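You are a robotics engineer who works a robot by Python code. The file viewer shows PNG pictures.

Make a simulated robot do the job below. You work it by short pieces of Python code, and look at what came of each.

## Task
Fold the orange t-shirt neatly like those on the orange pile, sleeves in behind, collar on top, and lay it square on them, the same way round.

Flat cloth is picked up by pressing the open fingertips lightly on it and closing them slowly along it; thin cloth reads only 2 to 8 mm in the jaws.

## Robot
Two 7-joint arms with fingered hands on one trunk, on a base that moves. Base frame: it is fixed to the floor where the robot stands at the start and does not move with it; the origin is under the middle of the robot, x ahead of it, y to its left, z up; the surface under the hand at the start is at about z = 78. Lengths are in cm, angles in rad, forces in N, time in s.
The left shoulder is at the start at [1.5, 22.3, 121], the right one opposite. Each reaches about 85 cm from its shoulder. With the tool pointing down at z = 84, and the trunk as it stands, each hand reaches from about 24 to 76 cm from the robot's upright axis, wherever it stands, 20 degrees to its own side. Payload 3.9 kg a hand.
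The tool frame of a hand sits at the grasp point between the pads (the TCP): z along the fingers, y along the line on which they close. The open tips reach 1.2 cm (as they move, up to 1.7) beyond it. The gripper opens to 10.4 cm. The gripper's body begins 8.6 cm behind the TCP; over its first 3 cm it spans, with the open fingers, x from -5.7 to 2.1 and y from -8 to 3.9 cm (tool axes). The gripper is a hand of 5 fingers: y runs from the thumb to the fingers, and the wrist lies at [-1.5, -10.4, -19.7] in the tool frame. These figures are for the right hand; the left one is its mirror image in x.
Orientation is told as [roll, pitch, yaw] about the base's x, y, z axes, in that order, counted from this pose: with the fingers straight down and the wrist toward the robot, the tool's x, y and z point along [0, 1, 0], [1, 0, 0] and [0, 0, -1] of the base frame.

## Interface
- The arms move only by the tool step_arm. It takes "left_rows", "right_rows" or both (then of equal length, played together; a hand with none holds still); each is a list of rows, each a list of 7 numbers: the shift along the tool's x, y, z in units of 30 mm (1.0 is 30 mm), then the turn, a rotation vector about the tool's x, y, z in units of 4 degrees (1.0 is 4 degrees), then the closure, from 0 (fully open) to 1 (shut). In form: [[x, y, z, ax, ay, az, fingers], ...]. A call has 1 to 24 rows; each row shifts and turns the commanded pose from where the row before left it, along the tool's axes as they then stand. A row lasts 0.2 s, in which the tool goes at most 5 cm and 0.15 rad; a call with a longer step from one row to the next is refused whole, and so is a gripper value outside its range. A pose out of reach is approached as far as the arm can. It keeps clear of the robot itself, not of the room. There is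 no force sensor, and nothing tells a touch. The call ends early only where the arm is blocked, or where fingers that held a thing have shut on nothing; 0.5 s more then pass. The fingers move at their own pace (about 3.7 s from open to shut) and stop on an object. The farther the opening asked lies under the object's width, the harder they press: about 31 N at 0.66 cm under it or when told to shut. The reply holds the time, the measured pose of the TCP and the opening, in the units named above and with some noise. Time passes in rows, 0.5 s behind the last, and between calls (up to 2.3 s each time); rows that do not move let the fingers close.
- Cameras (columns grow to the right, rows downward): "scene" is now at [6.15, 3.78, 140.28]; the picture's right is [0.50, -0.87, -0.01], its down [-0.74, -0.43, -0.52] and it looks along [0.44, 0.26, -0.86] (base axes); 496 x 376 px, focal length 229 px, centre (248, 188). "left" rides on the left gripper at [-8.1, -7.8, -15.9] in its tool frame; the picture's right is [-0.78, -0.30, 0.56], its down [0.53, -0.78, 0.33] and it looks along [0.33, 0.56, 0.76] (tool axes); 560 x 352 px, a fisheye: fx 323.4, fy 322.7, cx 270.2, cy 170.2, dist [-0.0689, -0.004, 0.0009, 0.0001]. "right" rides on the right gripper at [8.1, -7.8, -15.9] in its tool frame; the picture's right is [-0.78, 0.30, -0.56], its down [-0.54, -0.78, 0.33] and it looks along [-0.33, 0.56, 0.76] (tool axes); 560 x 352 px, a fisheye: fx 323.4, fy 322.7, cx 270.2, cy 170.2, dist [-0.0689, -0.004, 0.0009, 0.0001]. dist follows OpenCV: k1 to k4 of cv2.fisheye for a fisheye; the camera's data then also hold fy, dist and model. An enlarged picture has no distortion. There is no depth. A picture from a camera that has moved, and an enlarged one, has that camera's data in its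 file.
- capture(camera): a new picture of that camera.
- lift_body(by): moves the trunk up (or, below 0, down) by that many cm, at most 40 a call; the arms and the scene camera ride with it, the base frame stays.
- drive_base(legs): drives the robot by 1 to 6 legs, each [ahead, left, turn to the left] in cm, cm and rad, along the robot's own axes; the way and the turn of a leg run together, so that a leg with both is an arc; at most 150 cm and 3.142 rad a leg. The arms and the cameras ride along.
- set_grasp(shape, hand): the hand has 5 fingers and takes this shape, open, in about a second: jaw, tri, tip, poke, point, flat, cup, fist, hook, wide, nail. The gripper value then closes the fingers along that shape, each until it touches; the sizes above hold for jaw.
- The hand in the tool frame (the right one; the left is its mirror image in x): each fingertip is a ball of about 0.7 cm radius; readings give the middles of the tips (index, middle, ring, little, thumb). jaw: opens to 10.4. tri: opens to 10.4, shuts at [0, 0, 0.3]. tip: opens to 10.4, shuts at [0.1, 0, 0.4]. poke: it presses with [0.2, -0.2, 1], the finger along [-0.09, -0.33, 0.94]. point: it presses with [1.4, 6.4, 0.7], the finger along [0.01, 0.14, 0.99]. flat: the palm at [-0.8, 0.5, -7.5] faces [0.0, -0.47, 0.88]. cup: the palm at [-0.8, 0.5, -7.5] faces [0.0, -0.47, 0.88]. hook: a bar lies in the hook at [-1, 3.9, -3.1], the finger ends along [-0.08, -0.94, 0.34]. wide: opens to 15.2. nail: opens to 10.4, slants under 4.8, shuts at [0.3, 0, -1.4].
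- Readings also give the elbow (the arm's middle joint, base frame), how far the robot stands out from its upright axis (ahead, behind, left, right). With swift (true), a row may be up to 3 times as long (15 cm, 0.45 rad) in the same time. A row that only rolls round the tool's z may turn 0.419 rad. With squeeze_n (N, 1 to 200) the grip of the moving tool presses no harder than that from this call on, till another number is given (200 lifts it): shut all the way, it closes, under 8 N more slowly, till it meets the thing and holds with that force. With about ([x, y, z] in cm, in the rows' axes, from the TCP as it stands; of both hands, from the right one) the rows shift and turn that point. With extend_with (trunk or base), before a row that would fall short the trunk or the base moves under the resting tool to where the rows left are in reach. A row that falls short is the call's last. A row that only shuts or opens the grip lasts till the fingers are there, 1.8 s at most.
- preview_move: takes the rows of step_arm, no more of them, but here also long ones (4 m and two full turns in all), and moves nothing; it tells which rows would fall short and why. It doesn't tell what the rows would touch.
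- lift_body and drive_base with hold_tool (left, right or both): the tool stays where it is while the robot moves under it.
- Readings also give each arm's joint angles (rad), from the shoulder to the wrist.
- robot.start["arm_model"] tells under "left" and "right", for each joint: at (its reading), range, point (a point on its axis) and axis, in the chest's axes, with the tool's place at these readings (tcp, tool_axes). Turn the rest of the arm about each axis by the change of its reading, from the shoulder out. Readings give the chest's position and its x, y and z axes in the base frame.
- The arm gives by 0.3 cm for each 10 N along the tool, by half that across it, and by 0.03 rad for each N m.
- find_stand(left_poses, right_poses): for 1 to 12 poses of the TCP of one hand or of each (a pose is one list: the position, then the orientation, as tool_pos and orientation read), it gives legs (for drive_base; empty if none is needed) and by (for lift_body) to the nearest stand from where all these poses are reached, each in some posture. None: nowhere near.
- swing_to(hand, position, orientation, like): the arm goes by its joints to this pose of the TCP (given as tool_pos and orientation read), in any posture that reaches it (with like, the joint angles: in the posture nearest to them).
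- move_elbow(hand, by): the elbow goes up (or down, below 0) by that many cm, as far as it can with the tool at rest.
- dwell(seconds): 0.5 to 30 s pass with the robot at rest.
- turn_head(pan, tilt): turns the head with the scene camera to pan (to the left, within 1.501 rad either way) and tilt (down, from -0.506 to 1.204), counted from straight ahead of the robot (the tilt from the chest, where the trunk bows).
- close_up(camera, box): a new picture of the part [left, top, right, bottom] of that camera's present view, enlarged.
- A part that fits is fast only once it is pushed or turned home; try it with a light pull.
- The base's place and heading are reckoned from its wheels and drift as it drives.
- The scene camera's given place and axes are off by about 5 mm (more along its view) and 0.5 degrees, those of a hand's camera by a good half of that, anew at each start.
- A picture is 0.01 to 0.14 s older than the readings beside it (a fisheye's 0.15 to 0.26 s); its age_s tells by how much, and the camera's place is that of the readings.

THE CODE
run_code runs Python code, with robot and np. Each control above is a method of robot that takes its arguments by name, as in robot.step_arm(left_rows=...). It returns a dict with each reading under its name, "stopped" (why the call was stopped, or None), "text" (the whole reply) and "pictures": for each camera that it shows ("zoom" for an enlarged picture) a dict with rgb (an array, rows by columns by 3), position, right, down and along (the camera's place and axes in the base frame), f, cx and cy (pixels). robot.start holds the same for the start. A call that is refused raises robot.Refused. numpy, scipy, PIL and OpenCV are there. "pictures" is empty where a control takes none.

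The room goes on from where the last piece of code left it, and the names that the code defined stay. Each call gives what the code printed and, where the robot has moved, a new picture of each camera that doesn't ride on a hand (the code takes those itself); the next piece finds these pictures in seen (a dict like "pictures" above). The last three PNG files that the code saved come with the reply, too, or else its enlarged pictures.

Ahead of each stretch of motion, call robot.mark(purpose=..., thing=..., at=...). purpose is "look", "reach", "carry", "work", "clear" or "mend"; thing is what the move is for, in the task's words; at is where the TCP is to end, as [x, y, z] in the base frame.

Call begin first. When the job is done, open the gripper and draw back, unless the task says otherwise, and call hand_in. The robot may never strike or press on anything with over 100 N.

Request:
begin()

```text
The code runs in /workdir/runs/start0.
time_s: 0.0
left_tool_pos: [46.13, 39.11, 104.99]
left_orientation: [-0.002, 0.0, 0.0]
left_width: 10.35
left_shape: jaw
left_fingertips: [[-0.63, 5.86, 0.37], [1.07, 5.93, 0.33], [2.79, 6.01, 0.01], [4.3, 5.7, -1.92], [0.02, -5.93, 0.2]]
left_joint angles: [0.597, 0.696, 0.131, 1.948, 0.74, -1.874, 0.152]
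left_elbow: [16.9, 43.5, 101.2]
right_tool_pos: [43.56, 3.9, 107.92]
right_orientation: [0.0, 0.0, -0.002]
right_width: 10.38
right_shape: jaw
right_fingertips: [[0.64, 5.78, 0.33], [-1.11, 5.89, 0.46], [-2.8, 5.88, 0.06], [-4.24, 5.73, -1.94], [-0.02, -5.91, 0.13]]
right_joint angles: [1.632, 0.223, -1.4, 1.88, -2.131, 1.756, -1.59]
right_elbow: [33.8, -27.7, 122.8]
trunk travel left (down, up): [-32.5, 6.7]
robot x, y, heading: [0.03, -0.1, 0.0]
stands out: [54.0, 35.0, 51.0, 33.0]
chest position: [-2.34, 0.2, 121.04]
chest axes: [[0.9998, 0.0, -0.0188], [0.0, 1.0, -0.0016], [0.0188, 0.0016, 0.9998]]
head pan, tilt: [0.524, 1.012]
at 0 s; pictures: scene
```

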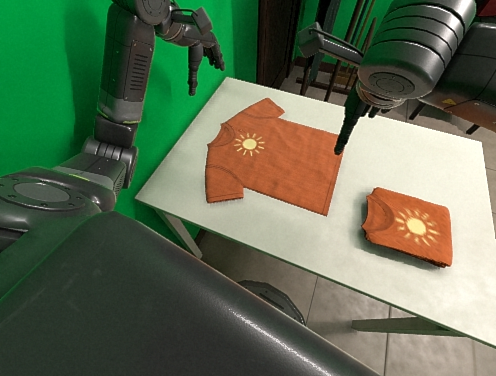

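```python
from PIL import Image
import cv2, json
print(robot.start.keys())
p=robot.start['pictures']['scene']
print({k:v for k,v in p.items() if k!='rgb'})
print(robot.start['arm_model'])
a=robot.close_up(camera='scene',box=[190,80,360,230])
b=robot.close_up(camera='scene',box=[345,170,475,285])
for r in (a,b):
    z=r['pictures']['zoom']; print({k:v for k,v in z.items() if k!='rgb'}, z['rgb'].shape)
```

```text
dict_keys(['stopped', 'text', 'time_s', 'left_tool_pos', 'left_orientation', 'left_width', 'left_shape', 'left_fingertips', 'left_joint angles', 'left_elbow', 'right_tool_pos', 'right_orientation', 'right_width', 'right_shape', 'right_fingertips', 'right_joint angles', 'right_elbow', 'trunk travel left (down, up)', 'robot x, y, heading', 'stands out', 'chest position', 'chest axes', 'head pan, tilt', 'pictures', 'arm_model'])
{'position': array([  6.15,   3.78, 140.28]), 'right': array([ 0.5004, -0.8658, -0.008 ]), 'down': array([-0.7438, -0.4251, -0.5159]), 'along': array([ 0.4432,  0.2641, -0.8566]), 'f': 228.6, 'cx': 248.0, 'cy': 188.0, 'age_s': 0.102}
{'left': {'at': [0.5976, 0.69621, 0.13073, 1.94814, 0.73967, -1.87431, 0.15149], 'range': [[-1.15192, 2.96706], [-0.40143, 2.56563], [-2.56563, 2.56563], [0.03491, 2.51327], [-2.86234, 2.86234], [-2.00713, 2.00713], [-3.00197, 3.00197]], 'point': [[3.85, 15.16, 0.09], [3.85, 22.11, 0.1], [8.1, 28.42, -6.12], [19.56, 43.35, -19.38], [26.34, 43.21, -12.18], [37.81, 40.24, 4.62], [41.21, 40.25, 0.29]], 'axis': [[0.0, -1.0, -0.0016], [0.826, -0.0009, 0.5637], [-0.4325, -0.6423, 0.6327], [0.4661, -0.76, -0.4529], [-0.5581, 0.1447, -0.8171], [-0.1184, -0.9885, -0.0941], [-0.617, -0.001, 0.787]], 'slides': [False, False, False, False, False, False, False], 'tcp': [48.63, 38.76, -14.9], 'tool_axes': [[-0.0003, 1.0, 0.0011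], [0.9998, 0.0003, 0.0191], [0.0191, 0.0011, -0.9998]]}, 'right': {'at': [1.63136, 0.2241, -1.39906, 1.87972, -2.13087, 1.75545, -1.58999], 'range': [[-1.15192, 2.96706], [-0.40143, 2.56563], [-2.56563, 2.56563], [0.03491, 2.51327], [-2.86234, 2.86234], [-2.00713, 2.00713], [-3.00197, 3.00197]], 'point': [[3.85, -15.55, 0.04], [3.85, -22.5, 0.02], [13.42, -24.69, 0.61], [36.15, -27.87, 2.35], [37.18, -18.2, 4.12], [35.18, 2.0, 7.38], [38.57, 2.01, 3.05]], 'axis': [[0.0, -1.0, -0.0016], [0.0617, 0.0016, -0.9981], [0.9731, -0.2224, 0.0598], [-0.0987, -0.1683, 0.9808], [-0.0976, 0.9825, 0.1587], [-0.7866, 0.0215, -0.6171], [0.6173, 0.0016, -0.7867]], 'slides': [False, False, False, False, False, False, False], 'tcp': [46.0, 3.55, -12.13], 'tool_axes': [[0.0009, 1.0, 0.0027], [0.9998, -0.0009, 0.0195], [0.0195, 0.0027, -0.9998]]}}
{'position': array([  6.15,   3.78, 140.28]), 'right': array([ 0.5004, -0.8658, -0.008 ]), 'down': array([-0.7438, -0.4251, -0.5159]), 'along': array([ 0.4432,  0.2641, -0.8566]), 'f': 573.1, 'cx': 180.3, 'cy': 270.7, 'age_s': 0.102} (376, 496, 3)
{'position': array([  6.15,   3.78, 140.28]), 'right': array([ 0.5004, -0.8658, -0.008 ]), 'down': array([-0.7438, -0.4251, -0.5159]), 'along': array([ 0.4432,  0.2641, -0.8566]), 'f': 747.5, 'cx': -281.7, 'cy': 58.9, 'age_s': 0.102} (376, 496, 3)
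at 0 s; pictures: 002_zoom.png, 003_zoom.png
```

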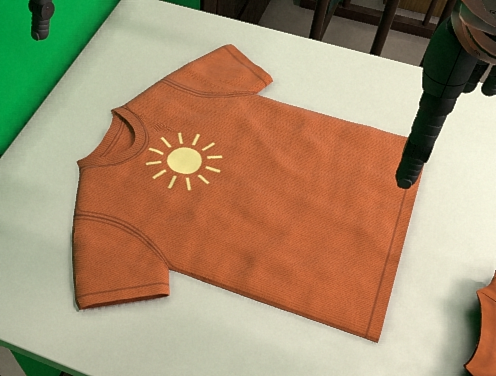

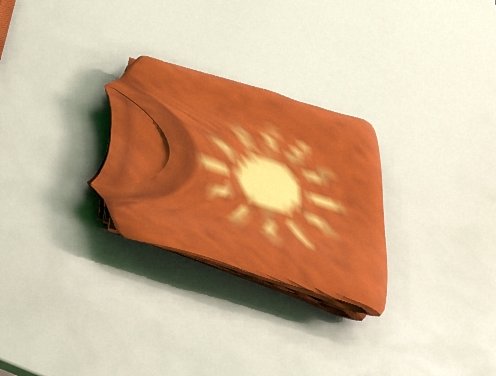

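```python
def proj(p,P):
    d=np.asarray(P,float)-p['position']
    x=d@p['right'];y=d@p['down'];z=d@p['along']
    if p.get('model') and 'dist' in p:
        a=x/z;b=y/z;r=np.sqrt(x*x+y*y)+1e-9
        th=np.arctan2(r,z);k=p['dist']
        td=th*(1+k[0]*th**2+k[1]*th**4+k[2]*th**6+k[3]*th**8)
        return np.stack([p['f']*td*x/r+p['cx'],p.get('fy',p['f'])*td*y/r+p['cy']],-1)
    return np.stack([p['f']*x/z+p['cx'],p['f']*y/z+p['cy']],-1)
def ray(p,u,v):
    a=(u-p['cx'])/p['f'];b=(v-p['cy'])/p.get('fy',p['f'])
    if p.get('model') and 'dist' in p:
        td=np.hypot(a,b)+1e-12;th=td;k=p['dist']
        for i in range(20): th=td/(1+k[0]*th**2+k[1]*th**4+k[2]*th**6+k[3]*th**8)
        d=np.sin(th)*(a*p['right']+b*p['down'])/td+np.cos(th)*p['along']
    else: d=a*p['right']+b*p['down']+p['along']
    return d/np.linalg.norm(d)
def back(p,u,v,z=78):
    d=ray(p,u,v);return p['position']+d*(z-p['position'][2])/d[2]
def ortho(ps,z=78,xr=(15,90),yr=(-45,70),s=8,name='o.png',grid=True):
    # image: up=+x, left=+y
    H=int((xr[1]-xr[0])*s);W=int((yr[1]-yr[0])*s)
    X=xr[1]-(np.arange(H)+.5)/s;Y=yr[1]-(np.arange(W)+.5)/s
    P=np.stack([np.repeat(X[:,None],W,1),np.repeat(Y[None],H,0),np.full((H,W),z)],-1)
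    out=np.zeros((H,W,3),np.uint8)
    for p in ps:
        uv=proj(p,P).astype(np.float32)
        im=cv2.remap(p['rgb'],uv[...,0],uv[...,1],cv2.INTER_CUBIC)
        h,w=p['rgb'].shape[:2]
        m=(uv[...,0]>=0)&(uv[...,0]<w-1)&(uv[...,1]>=0)&(uv[...,1]<h-1)&((P-p['position'])@p['along']>0)
        out[m]=im[m]
    raw=out.copy()
    if grid:
        ov=out.copy()
        for x in range(int(np.ceil(xr[0]/5)*5),int(xr[1]),5):
            r=int((xr[1]-x)*s);cv2.line(ov,(0,r),(W,r),(0,0,255),1)
        for y in range(int(np.ceil(yr[0]/5)*5),int(yr[1]),5):
            c=int((yr[1]-y)*s);cv2.line(ov,(c,0),(c,H),(0,0,255),1)
        out=cv2.addWeighted(ov,.25,out,.75,0)
        for x in range(int(np.ceil(xr[0]/5)*5),int(xr[1]),5):
            cv2.putText(out,str(x),(2,int((xr[1]-x)*s)+4),0,.4,(255,0,255),1)
        for y in range(int(np.ceil(yr[0]/5)*5),int(yr[1]),5):
            cv2.putText(out,str(y),(int((yr[1]-y)*s)-8,12),0,.4,(255,0,255),1)
    if name: Image.fromarray(out).save(name)
    return raw
za=a['pictures']['zoom'];zb=b['pictures']['zoom']
ortho([p,za,zb],xr=(15,95),yr=(-50,75),s=9);
l=robot.capture(camera='left')['pictures']['left'];r=robot.capture(camera='right')['pictures']['right']
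print({k:v for k,v in l.items() if k!='rgb'})
Image.fromarray(np.vstack([l['rgb'],r['rgb']])).save('h.png')
```

```text
{'position': array([ 38.43,  31.15, 121.03]), 'right': array([-0.2953, -0.7778, -0.5548]), 'down': array([-0.7776,  0.5331, -0.3334]), 'along': array([ 0.5552,  0.3329, -0.7621]), 'f': 323.4, 'cx': 270.2, 'cy': 170.2, 'fy': 322.7, 'dist': array([-0.0689, -0.004 ,  0.0009,  0.0001]), 'model': 'fisheye', 'age_s': 0.201}
at 0 s; pictures: o.png, h.png
```

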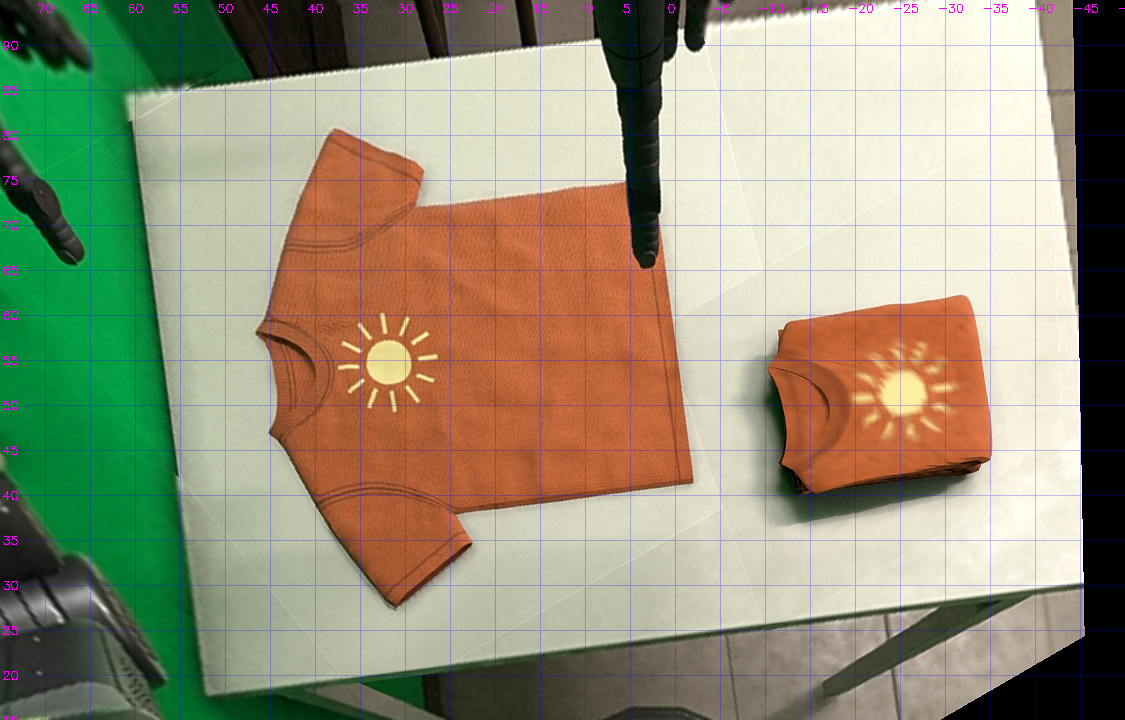

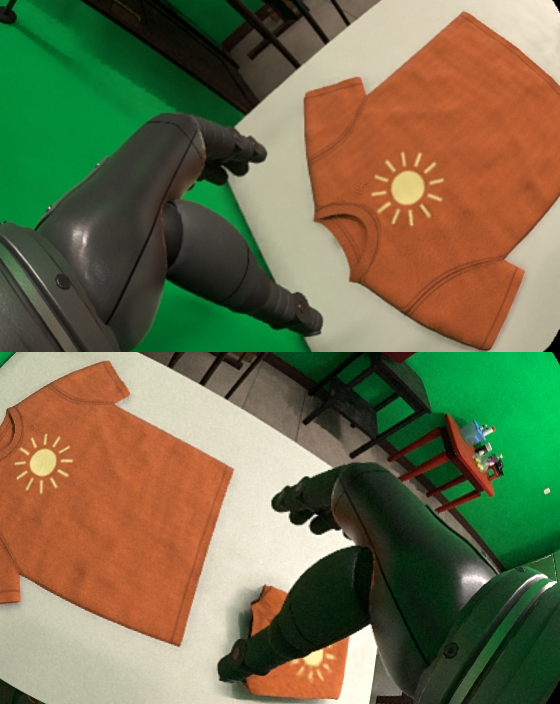

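```python
A=ortho([l],xr=(15,95),yr=(-50,75),s=6,name='ol.png');B=ortho([r],xr=(15,95),yr=(-50,75),s=6,name='or.png')
c=robot.close_up(camera='scene',box=[355,185,425,265])['pictures']['zoom']
Image.fromarray(cv2.resize(c['rgb'],None,fx=2,fy=2,interpolation=cv2.INTER_CUBIC)).save('c.png')
```

```text
at 0 s; pictures: ol.png, or.png, c.png
```

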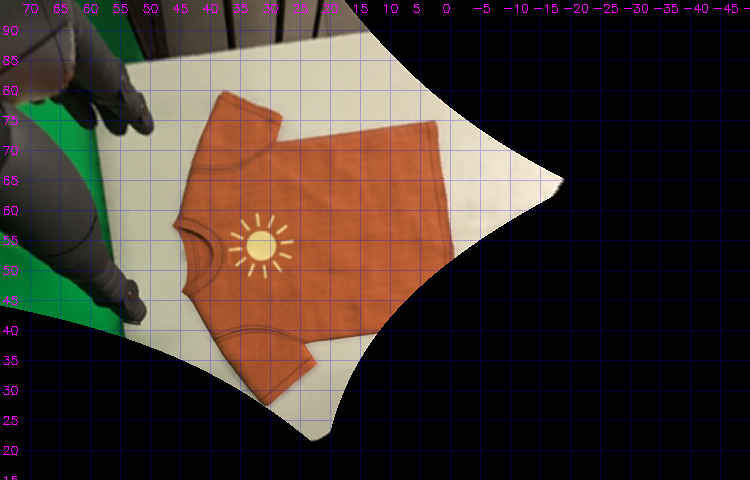

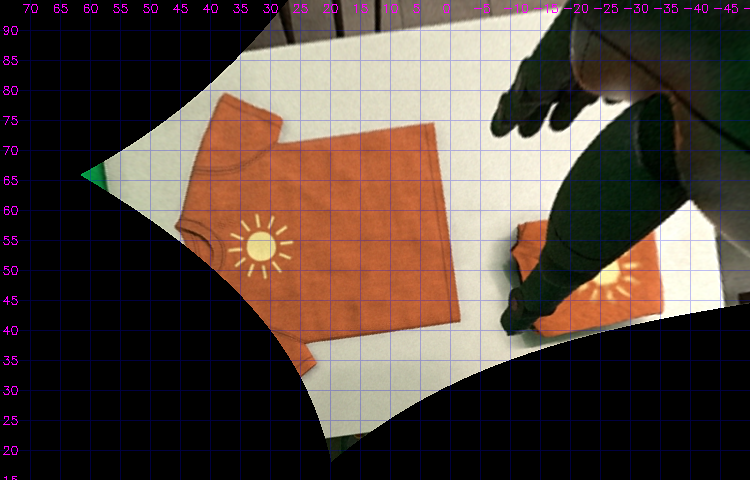

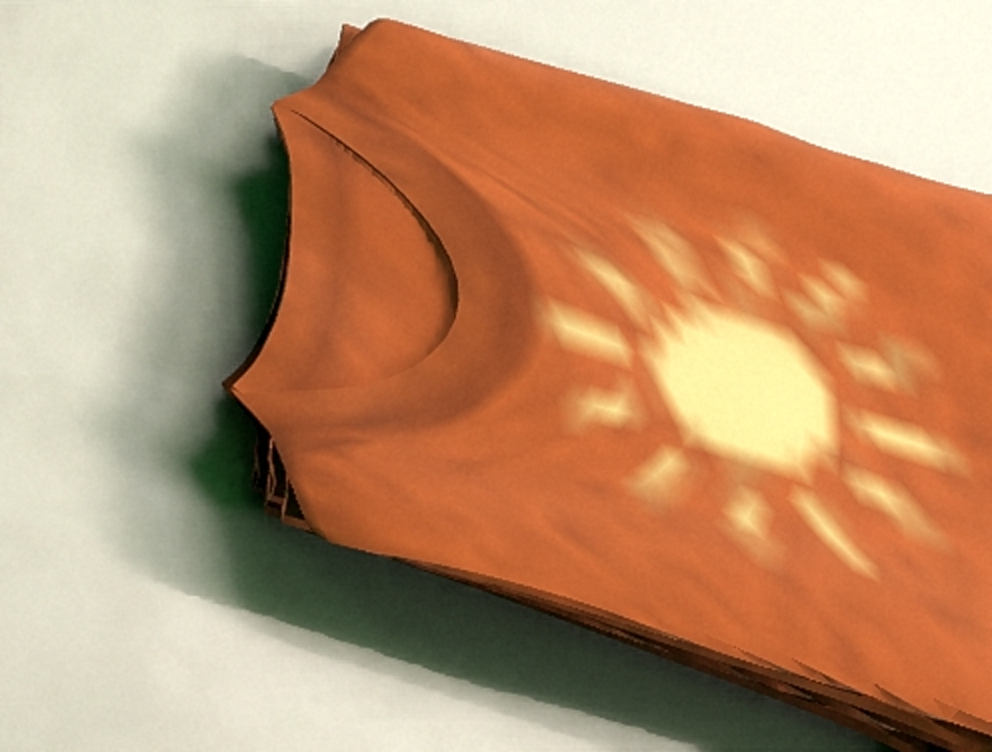

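```python
def zoom(cam,box): return robot.close_up(camera=cam,box=box)['pictures']['zoom']
z1=zoom('right',[130,240,220,310]); z2=zoom('left',[300,180,400,300]); z3=zoom('scene',[195,165,260,215]); z4=zoom('right',[205,220,365,352])
ims=[z['rgb'] for z in (z1,z2,z3,z4)]
print([i.shape for i in ims])
def tile(ims,name,n=2):
    h=max(i.shape[0] for i in ims);w=max(i.shape[1] for i in ims)
    R=(len(ims)+n-1)//n;o=np.zeros((h*R,w*n,3),np.uint8)
    for k,i in enumerate(ims): o[(k//n)*h:(k//n)*h+i.shape[0],(k%n)*w:(k%n)*w+i.shape[1]]=i
    Image.fromarray(o).save(name)
tile(ims,'t.png')
```

```text
[(560, 560, 3), (560, 560, 3), (376, 496, 3), (560, 560, 3)]
at 0 s; pictures: t.png
```

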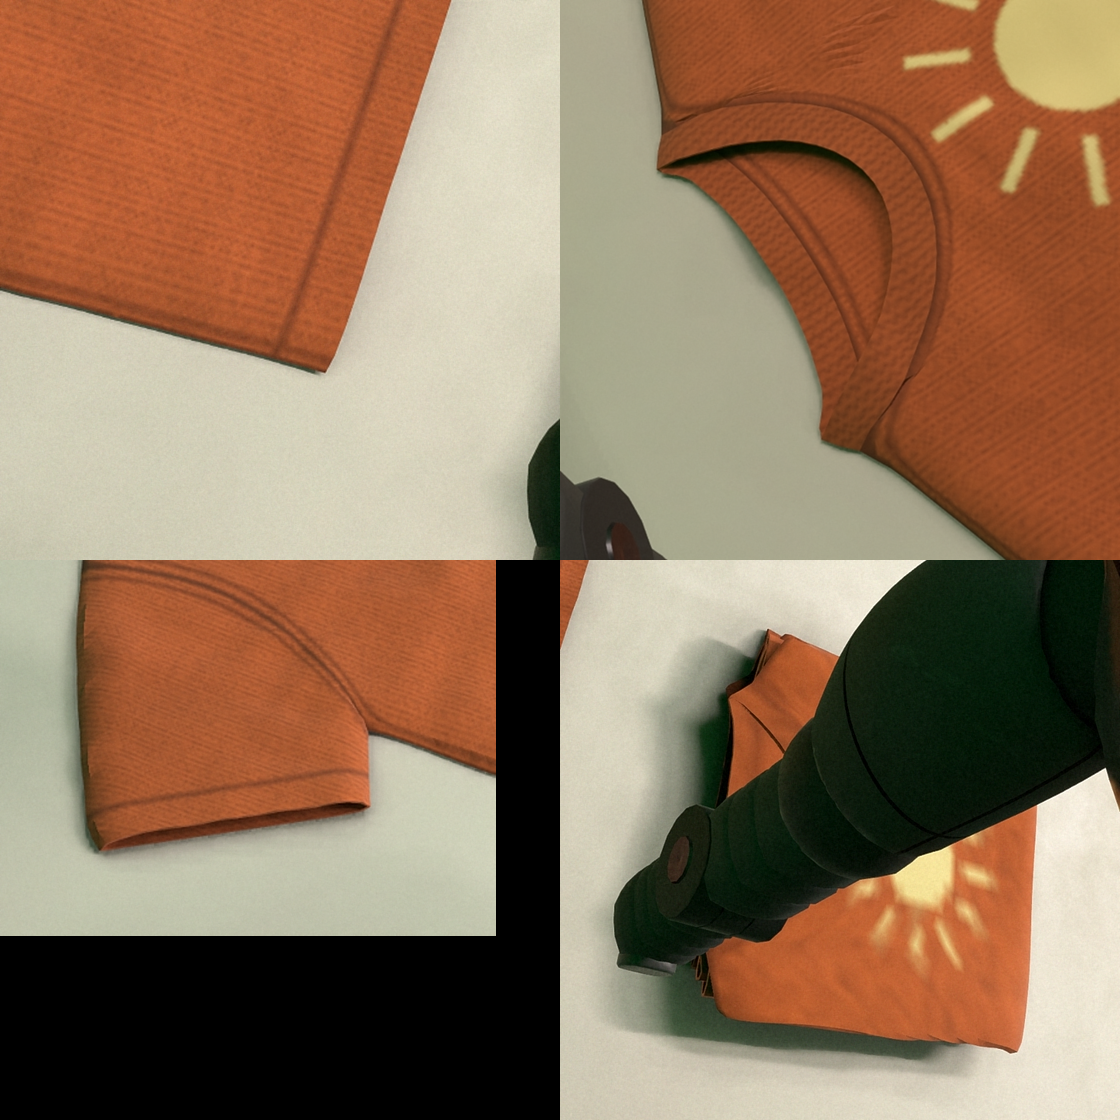

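```python
def tri(obs):
    A=np.zeros((3,3));bb=np.zeros(3);rs=[]
    for pp,u,v in obs:
        d=ray(pp,u,v);M=np.eye(3)-np.outer(d,d);A+=M;bb+=M@pp['position'];rs.append((M,pp['position']))
    X=np.linalg.solve(A,bb);return X.round(2),[round(float(np.linalg.norm(M@(X-o))),2) for M,o in rs]
def mask(rgb):
    f=rgb.astype(float);return ((f[...,0]>1.45*f[...,1])&(f[...,0]>70)).astype(np.uint8)
def suncen(pp,near):
    f=pp['rgb'].astype(float);m=((f[...,0]>170)&(f[...,1]>160)&(f[...,2]<f[...,1]-35)).astype(np.uint8)
    m=cv2.morphologyEx(m,cv2.MORPH_OPEN,np.ones((5,5)))
    n,lab,st,ce=cv2.connectedComponentsWithStats(m);uv=proj(pp,near)
    k=1+np.argmin(np.linalg.norm(ce[1:]-uv,axis=1));return ce[k]
o=[(pp,*suncen(pp,[54,31.4,78])) for pp in (za,l,r)]
print('sun',tri(o),tri(o[1:]),[back(*q).round(2) for q in o])
print('hem near',tri([(z1,326,372),(za,378,342)]), back(z1,326,372),back(za,378,342))
print('pile collar far',tri([(z4,725-560,691-560),(zb,105,87)]))
print('pile near right',tri([(z4,1018-560,1050-560),(zb,383,314)]))
print('pile near left',tri([(z4,722-560,1015-560),(zb,124,235)]))
print('pile far left',tri([(z4,788-560,636-560),(zb,141,56)]))
for nm,pp in (('l',l),('r',r),('s',za)):
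    O=ortho([pp],z=78.3,xr=(15,95),yr=(-10,60),s=10,name=None)
    cs,_=cv2.findContours(mask(O),cv2.RETR_EXTERNAL,cv2.CHAIN_APPROX_NONE);c=max(cs,key=cv2.contourArea)
    ap=cv2.approxPolyDP(c,6,True)[:,0]
    print(nm,[(round(95-(v+.5)/10,1),round(60-(u+.5)/10,1)) for u,v in ap.tolist()])
```

```text
sun (array([53.72, 31.27, 78.88]), [0.21, 0.15, 0.26]) (array([53.96, 31.43, 77.96]), [0.06, 0.06]) [array([54.67, 31.76, 78.  ]), array([54.  , 31.43, 78.  ]), array([53.88, 31.41, 78.  ])]
hem near (array([41.36, -2.01, 78.02]), [0.12, 0.12]) [41.30586805 -1.89520924 78.        ] [41.43813807 -2.11785781 78.        ]
pile collar far (array([52.78, -9.89, 79.1 ]), [0.26, 0.26])
pile near right (array([ 42.63, -33.64,  80.2 ]), [0.19, 0.19])
pile near left (array([ 38.7 , -14.56,  80.67]), [0.25, 0.25])
pile far left (array([ 56.77, -11.68,  80.42]), [0.18, 0.18])
l [(74.5, 2.9), (71.0, 28.6), (75.8, 28.6), (79.3, 37.0), (78.5, 38.5), (57.4, 46.0), (51.6, 43.6), (46.2, 44.5), (34.0, 36.2), (27.5, 30.6), (34.4, 22.4), (37.8, 24.1), (39.5, 12.2), (47.1, 5.2), (51.9, -0.5)]
r [(78.7, 37.8), (71.0, 41.1), (57.0, 45.5), (53.9, 43.8), (41.8, 31.1), (32.2, 24.9), (34.4, 22.2), (37.9, 23.6), (41.4, -1.5), (74.0, 2.9), (70.8, 28.2), (75.2, 28.1)]
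s [(79.5, 38.2), (72.0, 41.6), (57.6, 46.1), (52.0, 44.0), (46.6, 44.8), (28.3, 31.9), (27.7, 30.6), (34.4, 22.5), (37.9, 24.0), (41.2, -2.0), (68.8, 1.6), (65.3, 2.2), (65.2, 4.0), (74.3, 5.6), (71.5, 28.1), (72.2, 28.8), (75.7, 27.9), (80.2, 37.1)]
at 0 s; pictures: none, as the robot has not moved
```

```python
th=np.radians(7.7);U=np.array([np.cos(th),np.sin(th),0]);V=np.array([-np.sin(th),np.cos(th),0]);O0=np.array([57.8,0.45,0])
def S(u,v,z=78): return O0+u*U+v*V+np.array([0,0,z])
def toS(P): P=np.asarray(P,float);return np.array([(P-O0)@U,(P-O0)@V,P[2]])
def orthoS(ps,z=78.2,ur=(-32,32),vr=(-45,55),s=11,name='o.png',step=5):
    H=int((ur[1]-ur[0])*s);W=int((vr[1]-vr[0])*s)
    X=ur[1]-(np.arange(H)+.5)/s;Y=vr[1]-(np.arange(W)+.5)/s
    P=O0+X[:,None,None]*U+Y[None,:,None]*V+np.array([0,0,z])
    out=np.zeros((H,W,3),np.uint8)
    for p in ps:
        uv=proj(p,P).astype(np.float32)
        im=cv2.remap(p['rgb'],uv[...,0],uv[...,1],cv2.INTER_CUBIC)
        h,w=p['rgb'].shape[:2]
        m=(uv[...,0]>=0)&(uv[...,0]<w-1)&(uv[...,1]>=0)&(uv[...,1]<h-1)&((P-p['position'])@p['along']>0)
        out[m]=im[m]
    raw=out.copy();ov=out.copy()
    xs=range(int(np.ceil(ur[0]/step)*step),int(ur[1]),step);ys=range(int(np.ceil(vr[0]/step)*step),int(vr[1]),step)
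    for x in xs: r=int((ur[1]-x)*s);cv2.line(ov,(0,r),(W,r),(0,0,255),1)
    for y in ys: c=int((vr[1]-y)*s);cv2.line(ov,(c,0),(c,H),(0,0,255),1)
    out=cv2.addWeighted(ov,.25,out,.75,0)
    for x in xs: cv2.putText(out,str(x),(2,int((ur[1]-x)*s)+4),0,.4,(255,0,255),1)
    for y in ys: cv2.putText(out,str(y),(int((vr[1]-y)*s)-8,12),0,.4,(255,0,255),1)
    if name: Image.fromarray(out).save(name)
    return out,raw
orthoS([r,l],name='o1.png',vr=(-10,55),s=14)
o1,_=orthoS([zb],z=80.5,ur=(-27,5),vr=(-40,-4),s=18,name=None,step=2)
o2,_=orthoS([z4],z=80.5,ur=(-27,5),vr=(-40,-4),s=18,name=None,step=2)
tile([o1,o2],'o2.png')
```

```text
at 0 s; pictures: o1.png, o2.png
```

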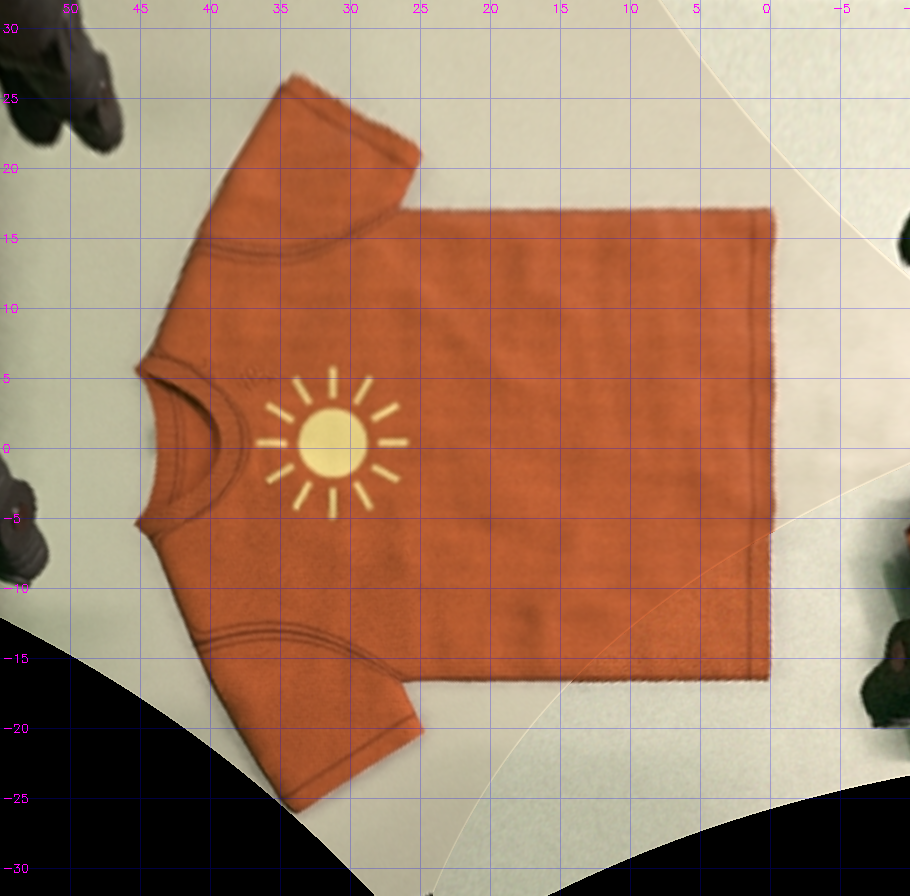

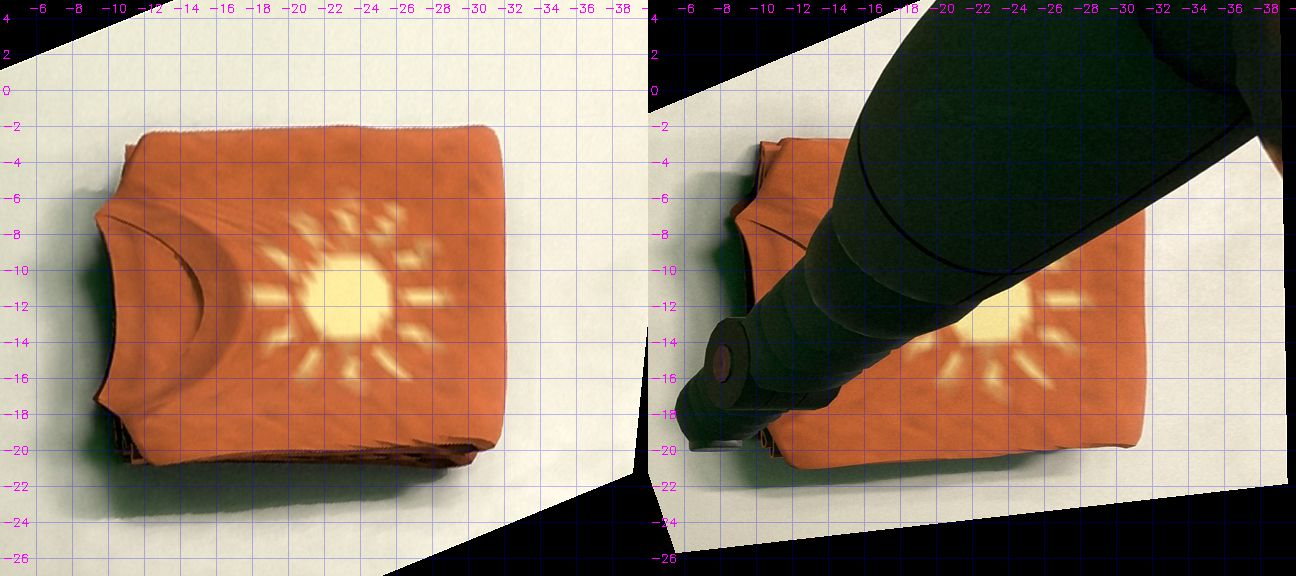

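```python
from scipy.spatial.transform import Rotation as Rot, Slerp
R0=np.array([[0,1,0],[1,0,0],[0,0,-1.]]).T
def Rm(o): return Rot.from_euler('xyz',o).as_matrix()@R0
def rpy(R): return Rot.from_matrix(R@R0.T).as_euler('xyz')
last=robot.start
cmd={h:[np.array(last[h+'_tool_pos'],float),Rm(last[h+'_orientation']),0.0] for h in ('left','right')}
def torows(h,seq,start=None):
    p,R,_=start or cmd[h];rows=[]
    for q,Q,g in seq:
        rows.append([*(R.T@(q-p)/3),*(Rot.from_matrix(R.T@Q).as_rotvec()/np.radians(4)),float(g)]);p,R=q,Q
    return [[float(x) for x in r_] for r_ in rows]
def lin(a,b,n,ease=False):
    sl=Slerp([0,1],Rot.from_matrix([a[1],b[1]]));out=[]
    for i in range(1,n+1):
        t=i/n
        if ease: t=t*t*(3-2*t)
        out.append([a[0]+(b[0]-a[0])*t,sl(t).as_matrix(),a[2]+(b[2]-a[2])*t])
    return out
def show(res):
    for h in ('left','right'):
        P=np.array(res[h+'_tool_pos']);print(h,'S',toS(P).round(2),'err',(P-cmd[h][0]).round(2),'ori',res[h+'_orientation'],'w',res[h+'_width'],'q',res[h+'_joint angles'])
    print('t',res['time_s'],'stopped',res['stopped'])
def go(left=None,right=None,quiet=False,**kw):
    global last
    seqs={h:s for h,s in (('left',left),('right',right)) if s}
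    n=len(next(iter(seqs.values())))
    assert n<=24
    res=robot.step_arm(**{h+'_rows':torows(h,s) for h,s in seqs.items()},**kw)
    for h,s in seqs.items(): cmd[h]=list(s[-1])
    last=res
    if not quiet: show(res)
    return res
def prev(left=None,right=None):
    res=robot.preview_move(**{h+'_rows':torows(h,s) for h,s in (('left',left),('right',right)) if s});print(res['text']);return res
def pose(u,v,z,tilt=0,g=0,yaw=0): return [S(u,v,z),Rm([0,-np.radians(tilt),th+np.radians(yaw)]),g]
vL,vR=39.7,3.0
key=[(-8.8,82,0),(-8.8,79.3,0),(-8.8,90,0),(-12,102,15),(-18,114,25),(-2.4,96,10),(-10,88,20),(-18.6,80,25)]
prev([pose(u,vL,z,t) for u,z,t in key],[pose(u,vR,z,t) for u,z,t in key])
print(back(p,200,257,0),back(p,352,326,0),back(p,275,287,25))
for uv in [(134,198),(226,77),(482,143),(496,347)]: print(toS(back(p,*uv,77.8)))
```

```text
left hand would fall short: row 5 (row 5: joint 4 at its end (1 is at the shoulder); short by 4.5 cm and 0.052 rad; another posture of the arm reaches the last pose; with extend_with the robot looks for a place from which the rows are in reach)
right hand would fall short: row 8 (row 8: joint 3, 5 at its end (1 is at the shoulder); short by 2.1 cm and 0.017 rad; another posture of the arm reaches the last pose; with extend_with the robot looks for a place from which the rows are in reach)
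left fingertips at the last pose, as now bent (base frame): [[39.4, 37.3, 82.3], [39.3, 39.0, 82.3], [39.0, 40.7, 82.7], [37.7, 42.1, 84.3], [28.7, 36.5, 77.5]]
right fingertips at the last pose, as now bent (base frame): [[44.1, 2.1, 82.3], [44.5, 0.5, 82.2], [44.5, -1.2, 82.6], [43.8, -2.8, 84.2], [33.7, 0.1, 77.4]]
[21.92119949 47.8617744   0.        ] [ 32.71006804 -42.48354383   0.        ] [25.36581053  1.40625951 25.        ]
[-32.86095482  56.59416336  77.8       ]
[34.27058424 56.41210666 77.8       ]
[ 32.74128291 -45.54798448  77.8       ]
[-33.66897176 -42.09173149  77.8       ]
at 0 s; pictures: scene
```

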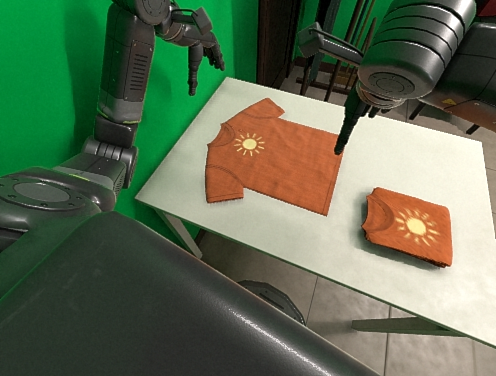

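```python
for key in ([(-8.8,82,0),(-8.8,79.3,0),(-8.8,90,0),(-8.8,102,15),(-9,114,25),(6,96,10),(-2,88,20),(-10,80,25)],
            [(-8.8,82,0),(-8.8,79.3,0),(-8.8,90,0),(-8.8,102,15),(-11,116,35),(4,96,20),(-4,88,20),(-12,80,20)],
            [(-8.8,82,0),(-8.8,79.3,0),(-7,90,0),(-6,102,15),(-6,117,25),(9,96,20),(0,88,20),(-8,80,20)]):
    prev([pose(u,vL,z,t) for u,z,t in key],[pose(u,vR,z,t) for u,z,t in key]);print()
AM=robot.start['arm_model']
def fk(h,q,res=None):
    res=res or last;m=AM[h];T=np.eye(4);pts=[]
    for i in range(7):
        ax=np.array(m['axis'][i]);ax/=np.linalg.norm(ax);pt=np.array(m['point'][i])
        pts.append(T[:3,:3]@pt+T[:3,3])
        R=Rot.from_rotvec(ax*(q[i]-m['at'][i])).as_matrix();J=np.eye(4);J[:3,:3]=R;J[:3,3]=pt-R@pt;T=T@J
    C=np.array(res['chest axes']).T;c=np.array(res['chest position'])
    return c+C@(T[:3,:3]@m['tcp']+T[:3,3]),C@T[:3,:3]@np.array(m['tool_axes']).T,[c+C@x for x in pts]
for h in AM: 
    P,R,pts=fk(h,last[h+'_joint angles']);print(P.round(2),rpy(R).round(3),np.round(pts,1))
```

```text
right hand would fall short: row 8 (row 8: joint 3, 5 at its end (1 is at the shoulder); short by 1.1 cm and 0.017 rad; another posture of the arm reaches the last pose; with extend_with the robot looks for a place from which the rows are in reach)
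left fingertips at the last pose, as now bent (base frame): [[47.9, 38.5, 82.3], [47.8, 40.2, 82.3], [47.5, 41.9, 82.7], [46.2, 43.2, 84.3], [37.3, 37.7, 77.5]]
right fingertips at the last pose, as now bent (base frame): [[52.6, 3.3, 82.3], [53.0, 1.6, 82.3], [53.1, -0.1, 82.6], [52.3, -1.7, 84.2], [42.2, 1.3, 77.4]]

every row is in reach
left fingertips at the last pose, as now bent (base frame): [[46.1, 38.2, 81.8], [46.0, 39.9, 81.8], [45.7, 41.6, 82.2], [44.6, 43.0, 83.9], [35.1, 37.4, 77.9]]
right fingertips at the last pose, as now bent (base frame): [[50.8, 3.1, 81.8], [51.2, 1.4, 81.8], [51.3, -0.3, 82.1], [50.7, -1.9, 83.9], [40.0, 1.0, 77.9]]

every row is in reach
left fingertips at the last pose, as now bent (base frame): [[50.0, 38.8, 81.9], [49.9, 40.5, 81.8], [49.7, 42.2, 82.2], [48.5, 43.5, 83.9], [39.0, 37.9, 77.9]]
right fingertips at the last pose, as now bent (base frame): [[54.8, 3.6, 81.8], [55.2, 1.9, 81.8], [55.2, 0.2, 82.1], [54.6, -1.4, 83.9], [43.9, 1.5, 77.9]]

[ 46.    38.93 105.14] [-0.001 -0.     0.001] [[  1.5  15.4 121. ]
 [  1.5  22.3 121. ]
 [  5.6  28.6 114.7]
 [ 16.8  43.5 101.2]
 [ 23.8  43.4 108.3]
 [ 35.6  40.5 124.9]
 [ 38.9  40.5 120.5]]
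[ 43.4    3.75 108.04] [-0.    -0.001  0.   ] [[  1.5 -15.3 121. ]
 [  1.5 -22.3 121. ]
 [ 11.1 -24.5 121.4]
 [ 33.9 -27.6 122.8]
 [ 34.9 -18.  124.5]
 [ 32.9   2.3 127.7]
 [ 36.2   2.3 123.4]]
at 0 s; pictures: scene
```

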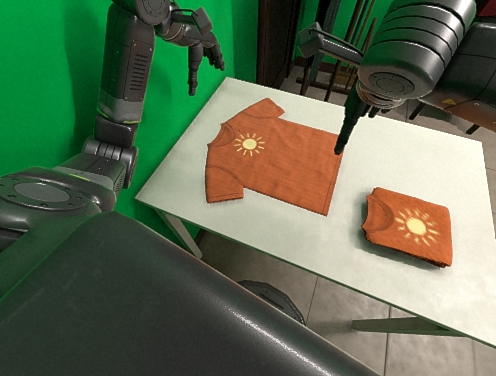

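```python
from scipy.optimize import least_squares
def ik(h,ps,q0,res=None,w=0.02):
    rg=np.array(AM[h]['range']);mid=rg.mean(1);half=(rg[:,1]-rg[:,0])/2
    def f(q):
        P,R,_=fk(h,q,res);return np.r_[(P-ps[0]),30*Rot.from_matrix(R@ps[1].T).as_rotvec(),0.3*((q-mid)/half)**3,w*(q-q0)]
    s=least_squares(f,np.clip(q0,rg[:,0]+1e-3,rg[:,1]-1e-3),bounds=(rg[:,0],rg[:,1]),max_nfev=60)
    return s.x,np.linalg.norm(s.fun[:6]),np.min(np.minimum(s.x-rg[:,0],rg[:,1]-s.x))
def chain(h,poses,q0,res=None):
    q=np.array(q0,float)
    for ps in poses:
        q,e,m=ik(h,ps,q,res);print('  ',toS(ps[0]).round(0),'q',q.round(2),'err %.2f margin %.2f'%(e,m),'elbow',fk(h,q,res)[2][3].round(0))
key=[(-8.8,79.3,0),(-8.8,102,15),(-9,115,25),(6,96,20),(-10,80,20)]
PR=[pose(u,vR,z,t) for u,z,t in key]
PR3=[pose(u,v,z,0,0,90) for u,v,z in [(-9,22,80),(-9,30,103),(-17.5,-9,105),(-17.5,-30,83)]]
PL3=[pose(u,v,z,0,0,-90) for u,v,z in [(3,22,80),(3,30,103),(-5.5,-9,105),(-5.5,-30,83)]]
print('R flipped');chain('right',PR+PR3,last['right_joint angles'])
print('R normal');chain('right',PR+PR3,[0.8,0.3,-0.5,1.5,0.5,-1.5,0.5])
print('L');chain('left',[pose(u,vL,z,t) for u,z,t in key]+PL3,last['left_joint angles'])
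```

```text
R flipped
   [-9.  3. 79.] q [ 1.31  0.22 -1.92  1.53 -2.56  1.08 -1.54] err 0.00 margin 0.30 elbow [ 32. -28. 111.]
   [ -9.   3. 102.] q [ 1.82  0.3  -1.9   1.95 -2.41  1.3  -1.38] err 0.00 margin 0.45 elbow [ 33. -30. 128.]
   [ -9.   3. 115.] q [ 2.08  0.33 -1.82  2.03 -2.29  1.35 -1.39] err 0.00 margin 0.49 elbow [ 30. -31. 136.]
   [ 6.  3. 96.] q [ 1.59  0.15 -1.9   1.33 -2.57  0.96 -1.56] err 0.00 margin 0.29 elbow [ 34. -25. 120.]
   [-10.   3.  80.] q [ 1.57 -0.03 -2.49  1.7  -2.86  1.2  -0.72] err 0.02 margin 0.00 elbow [ 34. -20. 119.]
   [-9. 22. 80.] q [ 1.56 -0.35 -2.57  0.88 -2.86 -0.5  -1.66] err 3.45 margin 0.00 elbow [ 32. -10. 118.]
   [ -9.  30. 103.] q [ 2.06 -0.4  -2.42  0.99 -2.86 -0.69 -1.29] err 4.73 margin 0.00 elbow [ 29.  -8. 133.]
   [-18.  -9. 105.] q [ 2.28  0.42 -2.57  1.77 -2.86 -0.65 -1.81] err 9.53 margin 0.00 elbow [ 26. -35. 139.]
   [-18. -30.  83.] q [ 1.17  0.43 -2.57  0.03 -2.86 -1.72 -2.24] err 9.29 margin 0.00 elbow [ 28. -35. 107.]
R normal
   [-9.  3. 79.] q [ 0.87  0.24 -1.33  1.53  0.3  -1.28  1.16] err 0.00 margin 0.64 elbow [ 26. -28. 100.]
   [ -9.   3. 102.] q [ 1.46  0.35 -1.53  1.95  0.56 -1.52  1.47] err 0.00 margin 0.49 elbow [ 33. -32. 117.]
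   [ -9.   3. 115.] q [ 1.92  0.36 -1.66  2.03  0.78 -1.46  1.63] err 0.00 margin 0.49 elbow [ 31. -32. 131.]
   [ 6.  3. 96.] q [ 1.22  0.16 -1.34  1.33  0.3  -1.13  1.16] err 0.00 margin 0.57 elbow [ 32. -26. 110.]
   [-10.   3.  80.] q [ 0.49  0.24 -1.1   1.7  -0.33 -1.17  1.11] err 0.00 margin 0.64 elbow [ 17. -28.  93.]
   [-9. 22. 80.] q [ 1.09 -0.3  -1.34  0.57  1.57 -0.98 -1.06] err 0.01 margin 0.10 elbow [ 29. -11. 107.]
   [ -9.  30. 103.] q [ 1.62 -0.4  -1.57  0.67  2.01 -1.06 -0.74] err 0.91 margin 0.00 elbow [ 31.  -8. 122.]
   [-18.  -9. 105.] q [ 1.43  0.78 -1.24  1.76  1.93 -1.33 -0.75] err 0.00 margin 0.68 elbow [ 26. -44. 118.]
   [-18. -30.  83.] q [ 0.89  0.93 -1.04  1.27  1.87 -1.36 -1.57] err 0.00 margin 0.65 elbow [ 18. -48. 108.]
L
   [-9. 40. 79.] q [ 0.05  0.87 -0.22  1.82  0.53 -1.03  0.55] err 0.01 margin 0.70 elbow [  4.  47. 100.]
   [ -9.  40. 102.] q [ 0.34  1.57 -0.42  2.23  0.73 -0.93  1.09] err 0.00 margin 0.28 elbow [  4.  55. 121.]
   [ -9.  40. 115.] q [ 0.57  1.72 -0.34  2.29  0.92 -0.96  1.07] err 0.00 margin 0.22 elbow [  1.  55. 126.]
   [ 6. 40. 96.] q [ 0.72  1.07 -0.72  1.68  0.57 -0.84  0.78] err 0.00 margin 0.83 elbow [ 13.  50. 109.]
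   [-10.  40.  80.] q [-0.08  1.15 -0.52  1.94 -0.17 -0.67  1.43] err 0.00 margin 0.57 elbow [  2.  52. 107.]
   [ 3. 22. 80.] q [ 1.16  0.47 -1.34  0.61 -1.14  1.18  1.61] err 0.00 margin 0.58 elbow [ 29.  35. 109.]
   [  3.  30. 103.] q [ 1.61  0.76 -1.55  0.9  -0.96  1.44  1.82] err 0.00 margin 0.57 elbow [ 27.  43. 122.]
   [ -5.  -9. 105.] q [ 1.73  0.12 -1.7   1.06 -1.04  0.99  2.52] err 0.00 margin 0.48 elbow [ 34.  24. 125.]
   [ -5. -30.  83.] q [ 1.24 -0.4  -1.57  0.43 -1.38  0.7   2.34] err 7.78 margin 0.00 elbow [ 29.   8. 111.]
at 0 s; pictures: none, as the robot has not moved
```

```python
def sync(h,res,g=None):
    cmd[h]=[np.array(res[h+'_tool_pos'],float),Rm(res[h+'_orientation']),cmd[h][2] if g is None else g]
tp=pose(-8.8,vR,97)
ql,e,m=ik('right',tp,np.array([1.2,0.3,-1.4,1.8,0.45,-1.45,1.35]));print(ql.round(2),e,m)
robot.mark(purpose='reach',thing='orange t-shirt, hem and shoulder on the near fold line',at=S(-8.8,vR,79.3).tolist())
res=robot.swing_to(hand='right',position=tp[0].tolist(),orientation=rpy(tp[1]).tolist(),like=ql.tolist())
last=res;cmd['right']=tp;show(res)
res=go(lin(cmd['left'],pose(-8.8,vL,83,0,0.52),11,True),lin(cmd['right'],pose(-8.8,vR,83,0,0.52),11,True))
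print(res['left_fingertips'],res['right_fingertips'])
def cap(c): return robot.capture(camera=c)['pictures'][c]
l2,r2=cap('left'),cap('right');tile([l2['rgb'],r2['rgb']],'h.png')
```

```text
[ 1.53  0.31 -1.63  1.77  0.86 -1.37  1.42] 0.0011072675115646384 0.6373020193055969
left S [ -6.38  39.84 104.99] err [ 0.01 -0.03  0.  ] ori [-0.004, 0.002, 0.0] w 10.35 q [0.597, 0.696, 0.131, 1.948, 0.74, -1.874, 0.152]
right S [-8.82  2.99 97.04] err [-0.02 -0.01  0.04] ori [0.002, 0.0, 0.136] w 10.38 q [1.48, 0.319, -1.576, 1.778, 0.829, -1.405, 1.384]
t 5.3 stopped None
left S [ -6.49  39.77 103.64] err [ 2.28  0.38 20.64] ori [-0.005, 0.005, 0.007] w 9.33 q [0.55, 0.745, 0.099, 1.955, 0.777, -1.806, 0.201]
right S [-8.8   3.09 96.15] err [-1.000e-02  9.000e-02  1.315e+01] ori [0.002, 0.0, 0.136] w 9.3 q [1.464, 0.316, -1.583, 1.772, 0.81, -1.398, 1.389]
t 6.4 stopped stopped in row 4 (left hand): the arm was blocked; the commanded pose is now the measured one
[[-0.59, 4.18, 0.78], [1.1, 4.92, 0.49], [2.7, 5.21, 0.0], [4.35, 5.19, -1.74], [-0.05, -2.99, 0.72]] [[0.58, 4.16, 0.65], [-1.1, 4.98, 0.54], [-2.7, 5.24, -0.01], [-4.35, 5.18, -1.71], [-0.04, -3.09, 0.79]]
at 6 s; pictures: scene, h.png
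```

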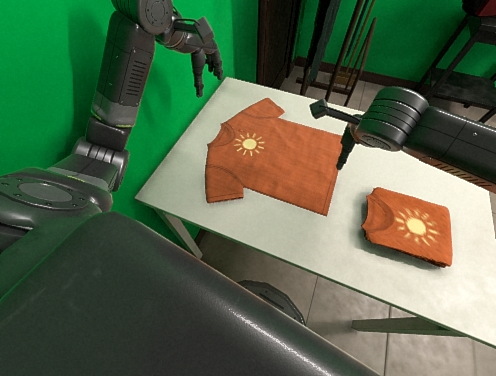

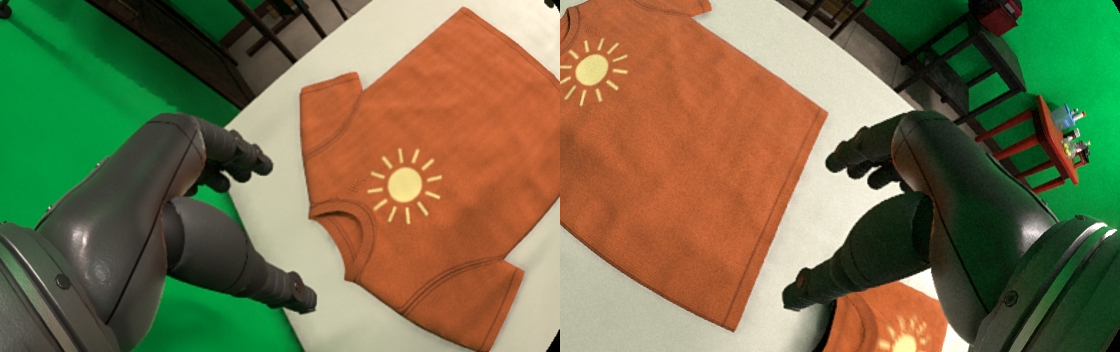

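```python
print(last['text'])
for h in cmd: sync(h,last)
z1=zoom('scene',[120,180,250,290]);z2=zoom('scene',[60,100,190,230]);z3=zoom('scene',[190,0,320,110]);z4=zoom('left',[100,0,330,200])
tile([z['rgb'] for z in (z1,z2,z3,z4)],'t.png')
```

```text
time_s: 6.4
left_tool_pos: [46.04, 38.99, 103.64]
left_orientation: [-0.005, 0.005, 0.007]
left_width: 9.33
left_shape: jaw
left_fingertips: [[-0.59, 4.18, 0.78], [1.1, 4.92, 0.49], [2.7, 5.21, 0.0], [4.35, 5.19, -1.74], [-0.05, -2.99, 0.72]]
left_joint angles: [0.55, 0.745, 0.099, 1.955, 0.777, -1.806, 0.201]
left_elbow: [15.4, 44.7, 101.4]
right_tool_pos: [48.67, 2.33, 96.15]
right_orientation: [0.002, 0.0, 0.136]
right_width: 9.3
right_shape: jaw
right_fingertips: [[0.58, 4.16, 0.65], [-1.1, 4.98, 0.54], [-2.7, 5.24, -0.01], [-4.35, 5.18, -1.71], [-0.04, -3.09, 0.79]]
right_joint angles: [1.464, 0.316, -1.583, 1.772, 0.81, -1.398, 1.389]
right_elbow: [33.0, -30.6, 117.0]
left joints allow a turn about the tool's z of: [3.142, -2.618]
right joints allow a turn about the tool's z of: [2.269, -2.793]
trunk travel left (down, up): [-32.5, 6.7]
robot x, y, heading: [0.03, -0.1, 0.0]
stands out: [56.0, 35.0, 52.0, 36.0]
chest position: [-2.35, 0.15, 121.02]
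chest axes: [[0.9998, 0.0002, -0.0188], [-0.0002, 1.0, -0.0013], [0.0188, 0.0013, 0.9998]]
head pan, tilt: [0.524, 1.012]
stopped in row 4 (left hand): the arm was blocked; the commanded pose is now the measured one
at 6 s; pictures: t.png
```

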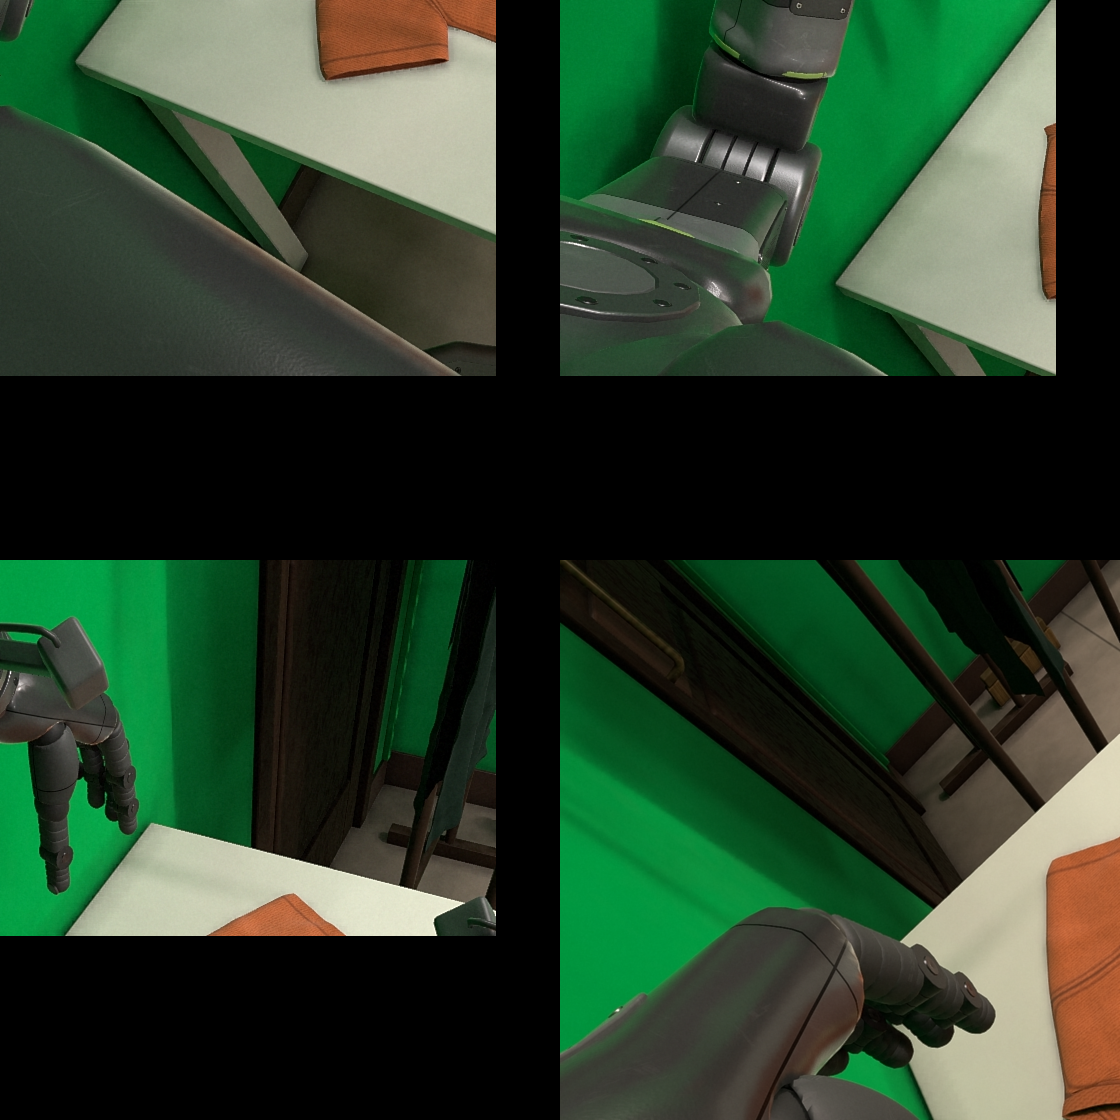

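```python
for uv in [(297,218),(318,178)]: print('floor line',toS(back(z1,*uv,0)).round(1))
for uv in [(283,207),(305,170)]: print('skirt top z8',toS(back(z1,*uv,8)).round(1))
print('far corner',toS(back(z3,385,785-560,0)).round(1), toS(back(z4,897-560,783-560,0)).round(1))
print('elbow',toS(last['left_elbow']), 'shoulder',toS([1.5,22.3,121]),'robot',toS([0,0,0]))
P,R,pts=fk('left',last['left_joint angles']);print([toS(x).round(1) for x in pts])
```

```text
floor line [-22.2  56.1   0. ]
floor line [-13.9  56.1   0. ]
skirt top z8 [-23.   56.7   8. ]
skirt top z8 [-15.6  56.3   8. ]
far corner [184.5  54.5   0. ] [184.   59.5   0. ]
elbow [-36.08879896  49.53202085 101.4       ] shoulder [-52.86475599  29.19640515 121.        ] robot [-57.33912273   7.29845908   0.        ]
[array([-53.8,  22.3, 121. ]), array([-52.9,  29.2, 121. ]), array([-48.3,  35.3, 114.8]), array([-36.1,  49.5, 101.4]), array([-28.9,  48. , 108. ]), array([-16.7,  42.5, 123.6]), array([-13.5,  42. , 119.2])]
at 6 s; pictures: none, as the robot has not moved
```

```python
z1=zoom('scene',[225,255,385,376]);z2=zoom('scene',[336,260,496,376])
tile([z['rgb'] for z in (z1,z2)],'t.png')
for z in (15,25,35): print(z,[back(p,*uv,z).round(0)[:2].tolist() for uv in [(240,282),(262,282),(285,293),(298,305),(304,322)]])
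pv=robot.preview_move(left_rows=[[0,0,1,0,0,0,0.5]]);print(pv.keys())
```

```text
15 [[20.0, 18.0], [26.0, 8.0], [27.0, -4.0], [25.0, -12.0], [20.0, -17.0]]
25 [[19.0, 17.0], [24.0, 8.0], [25.0, -4.0], [24.0, -11.0], [19.0, -16.0]]
35 [[18.0, 16.0], [23.0, 7.0], [24.0, -3.0], [22.0, -10.0], [18.0, -14.0]]
dict_keys(['stopped', 'text', 'every row is in reach', 'left fingertips at the last pose, as now bent (base frame)', 'pictures'])
at 6 s; pictures: scene, t.png
```

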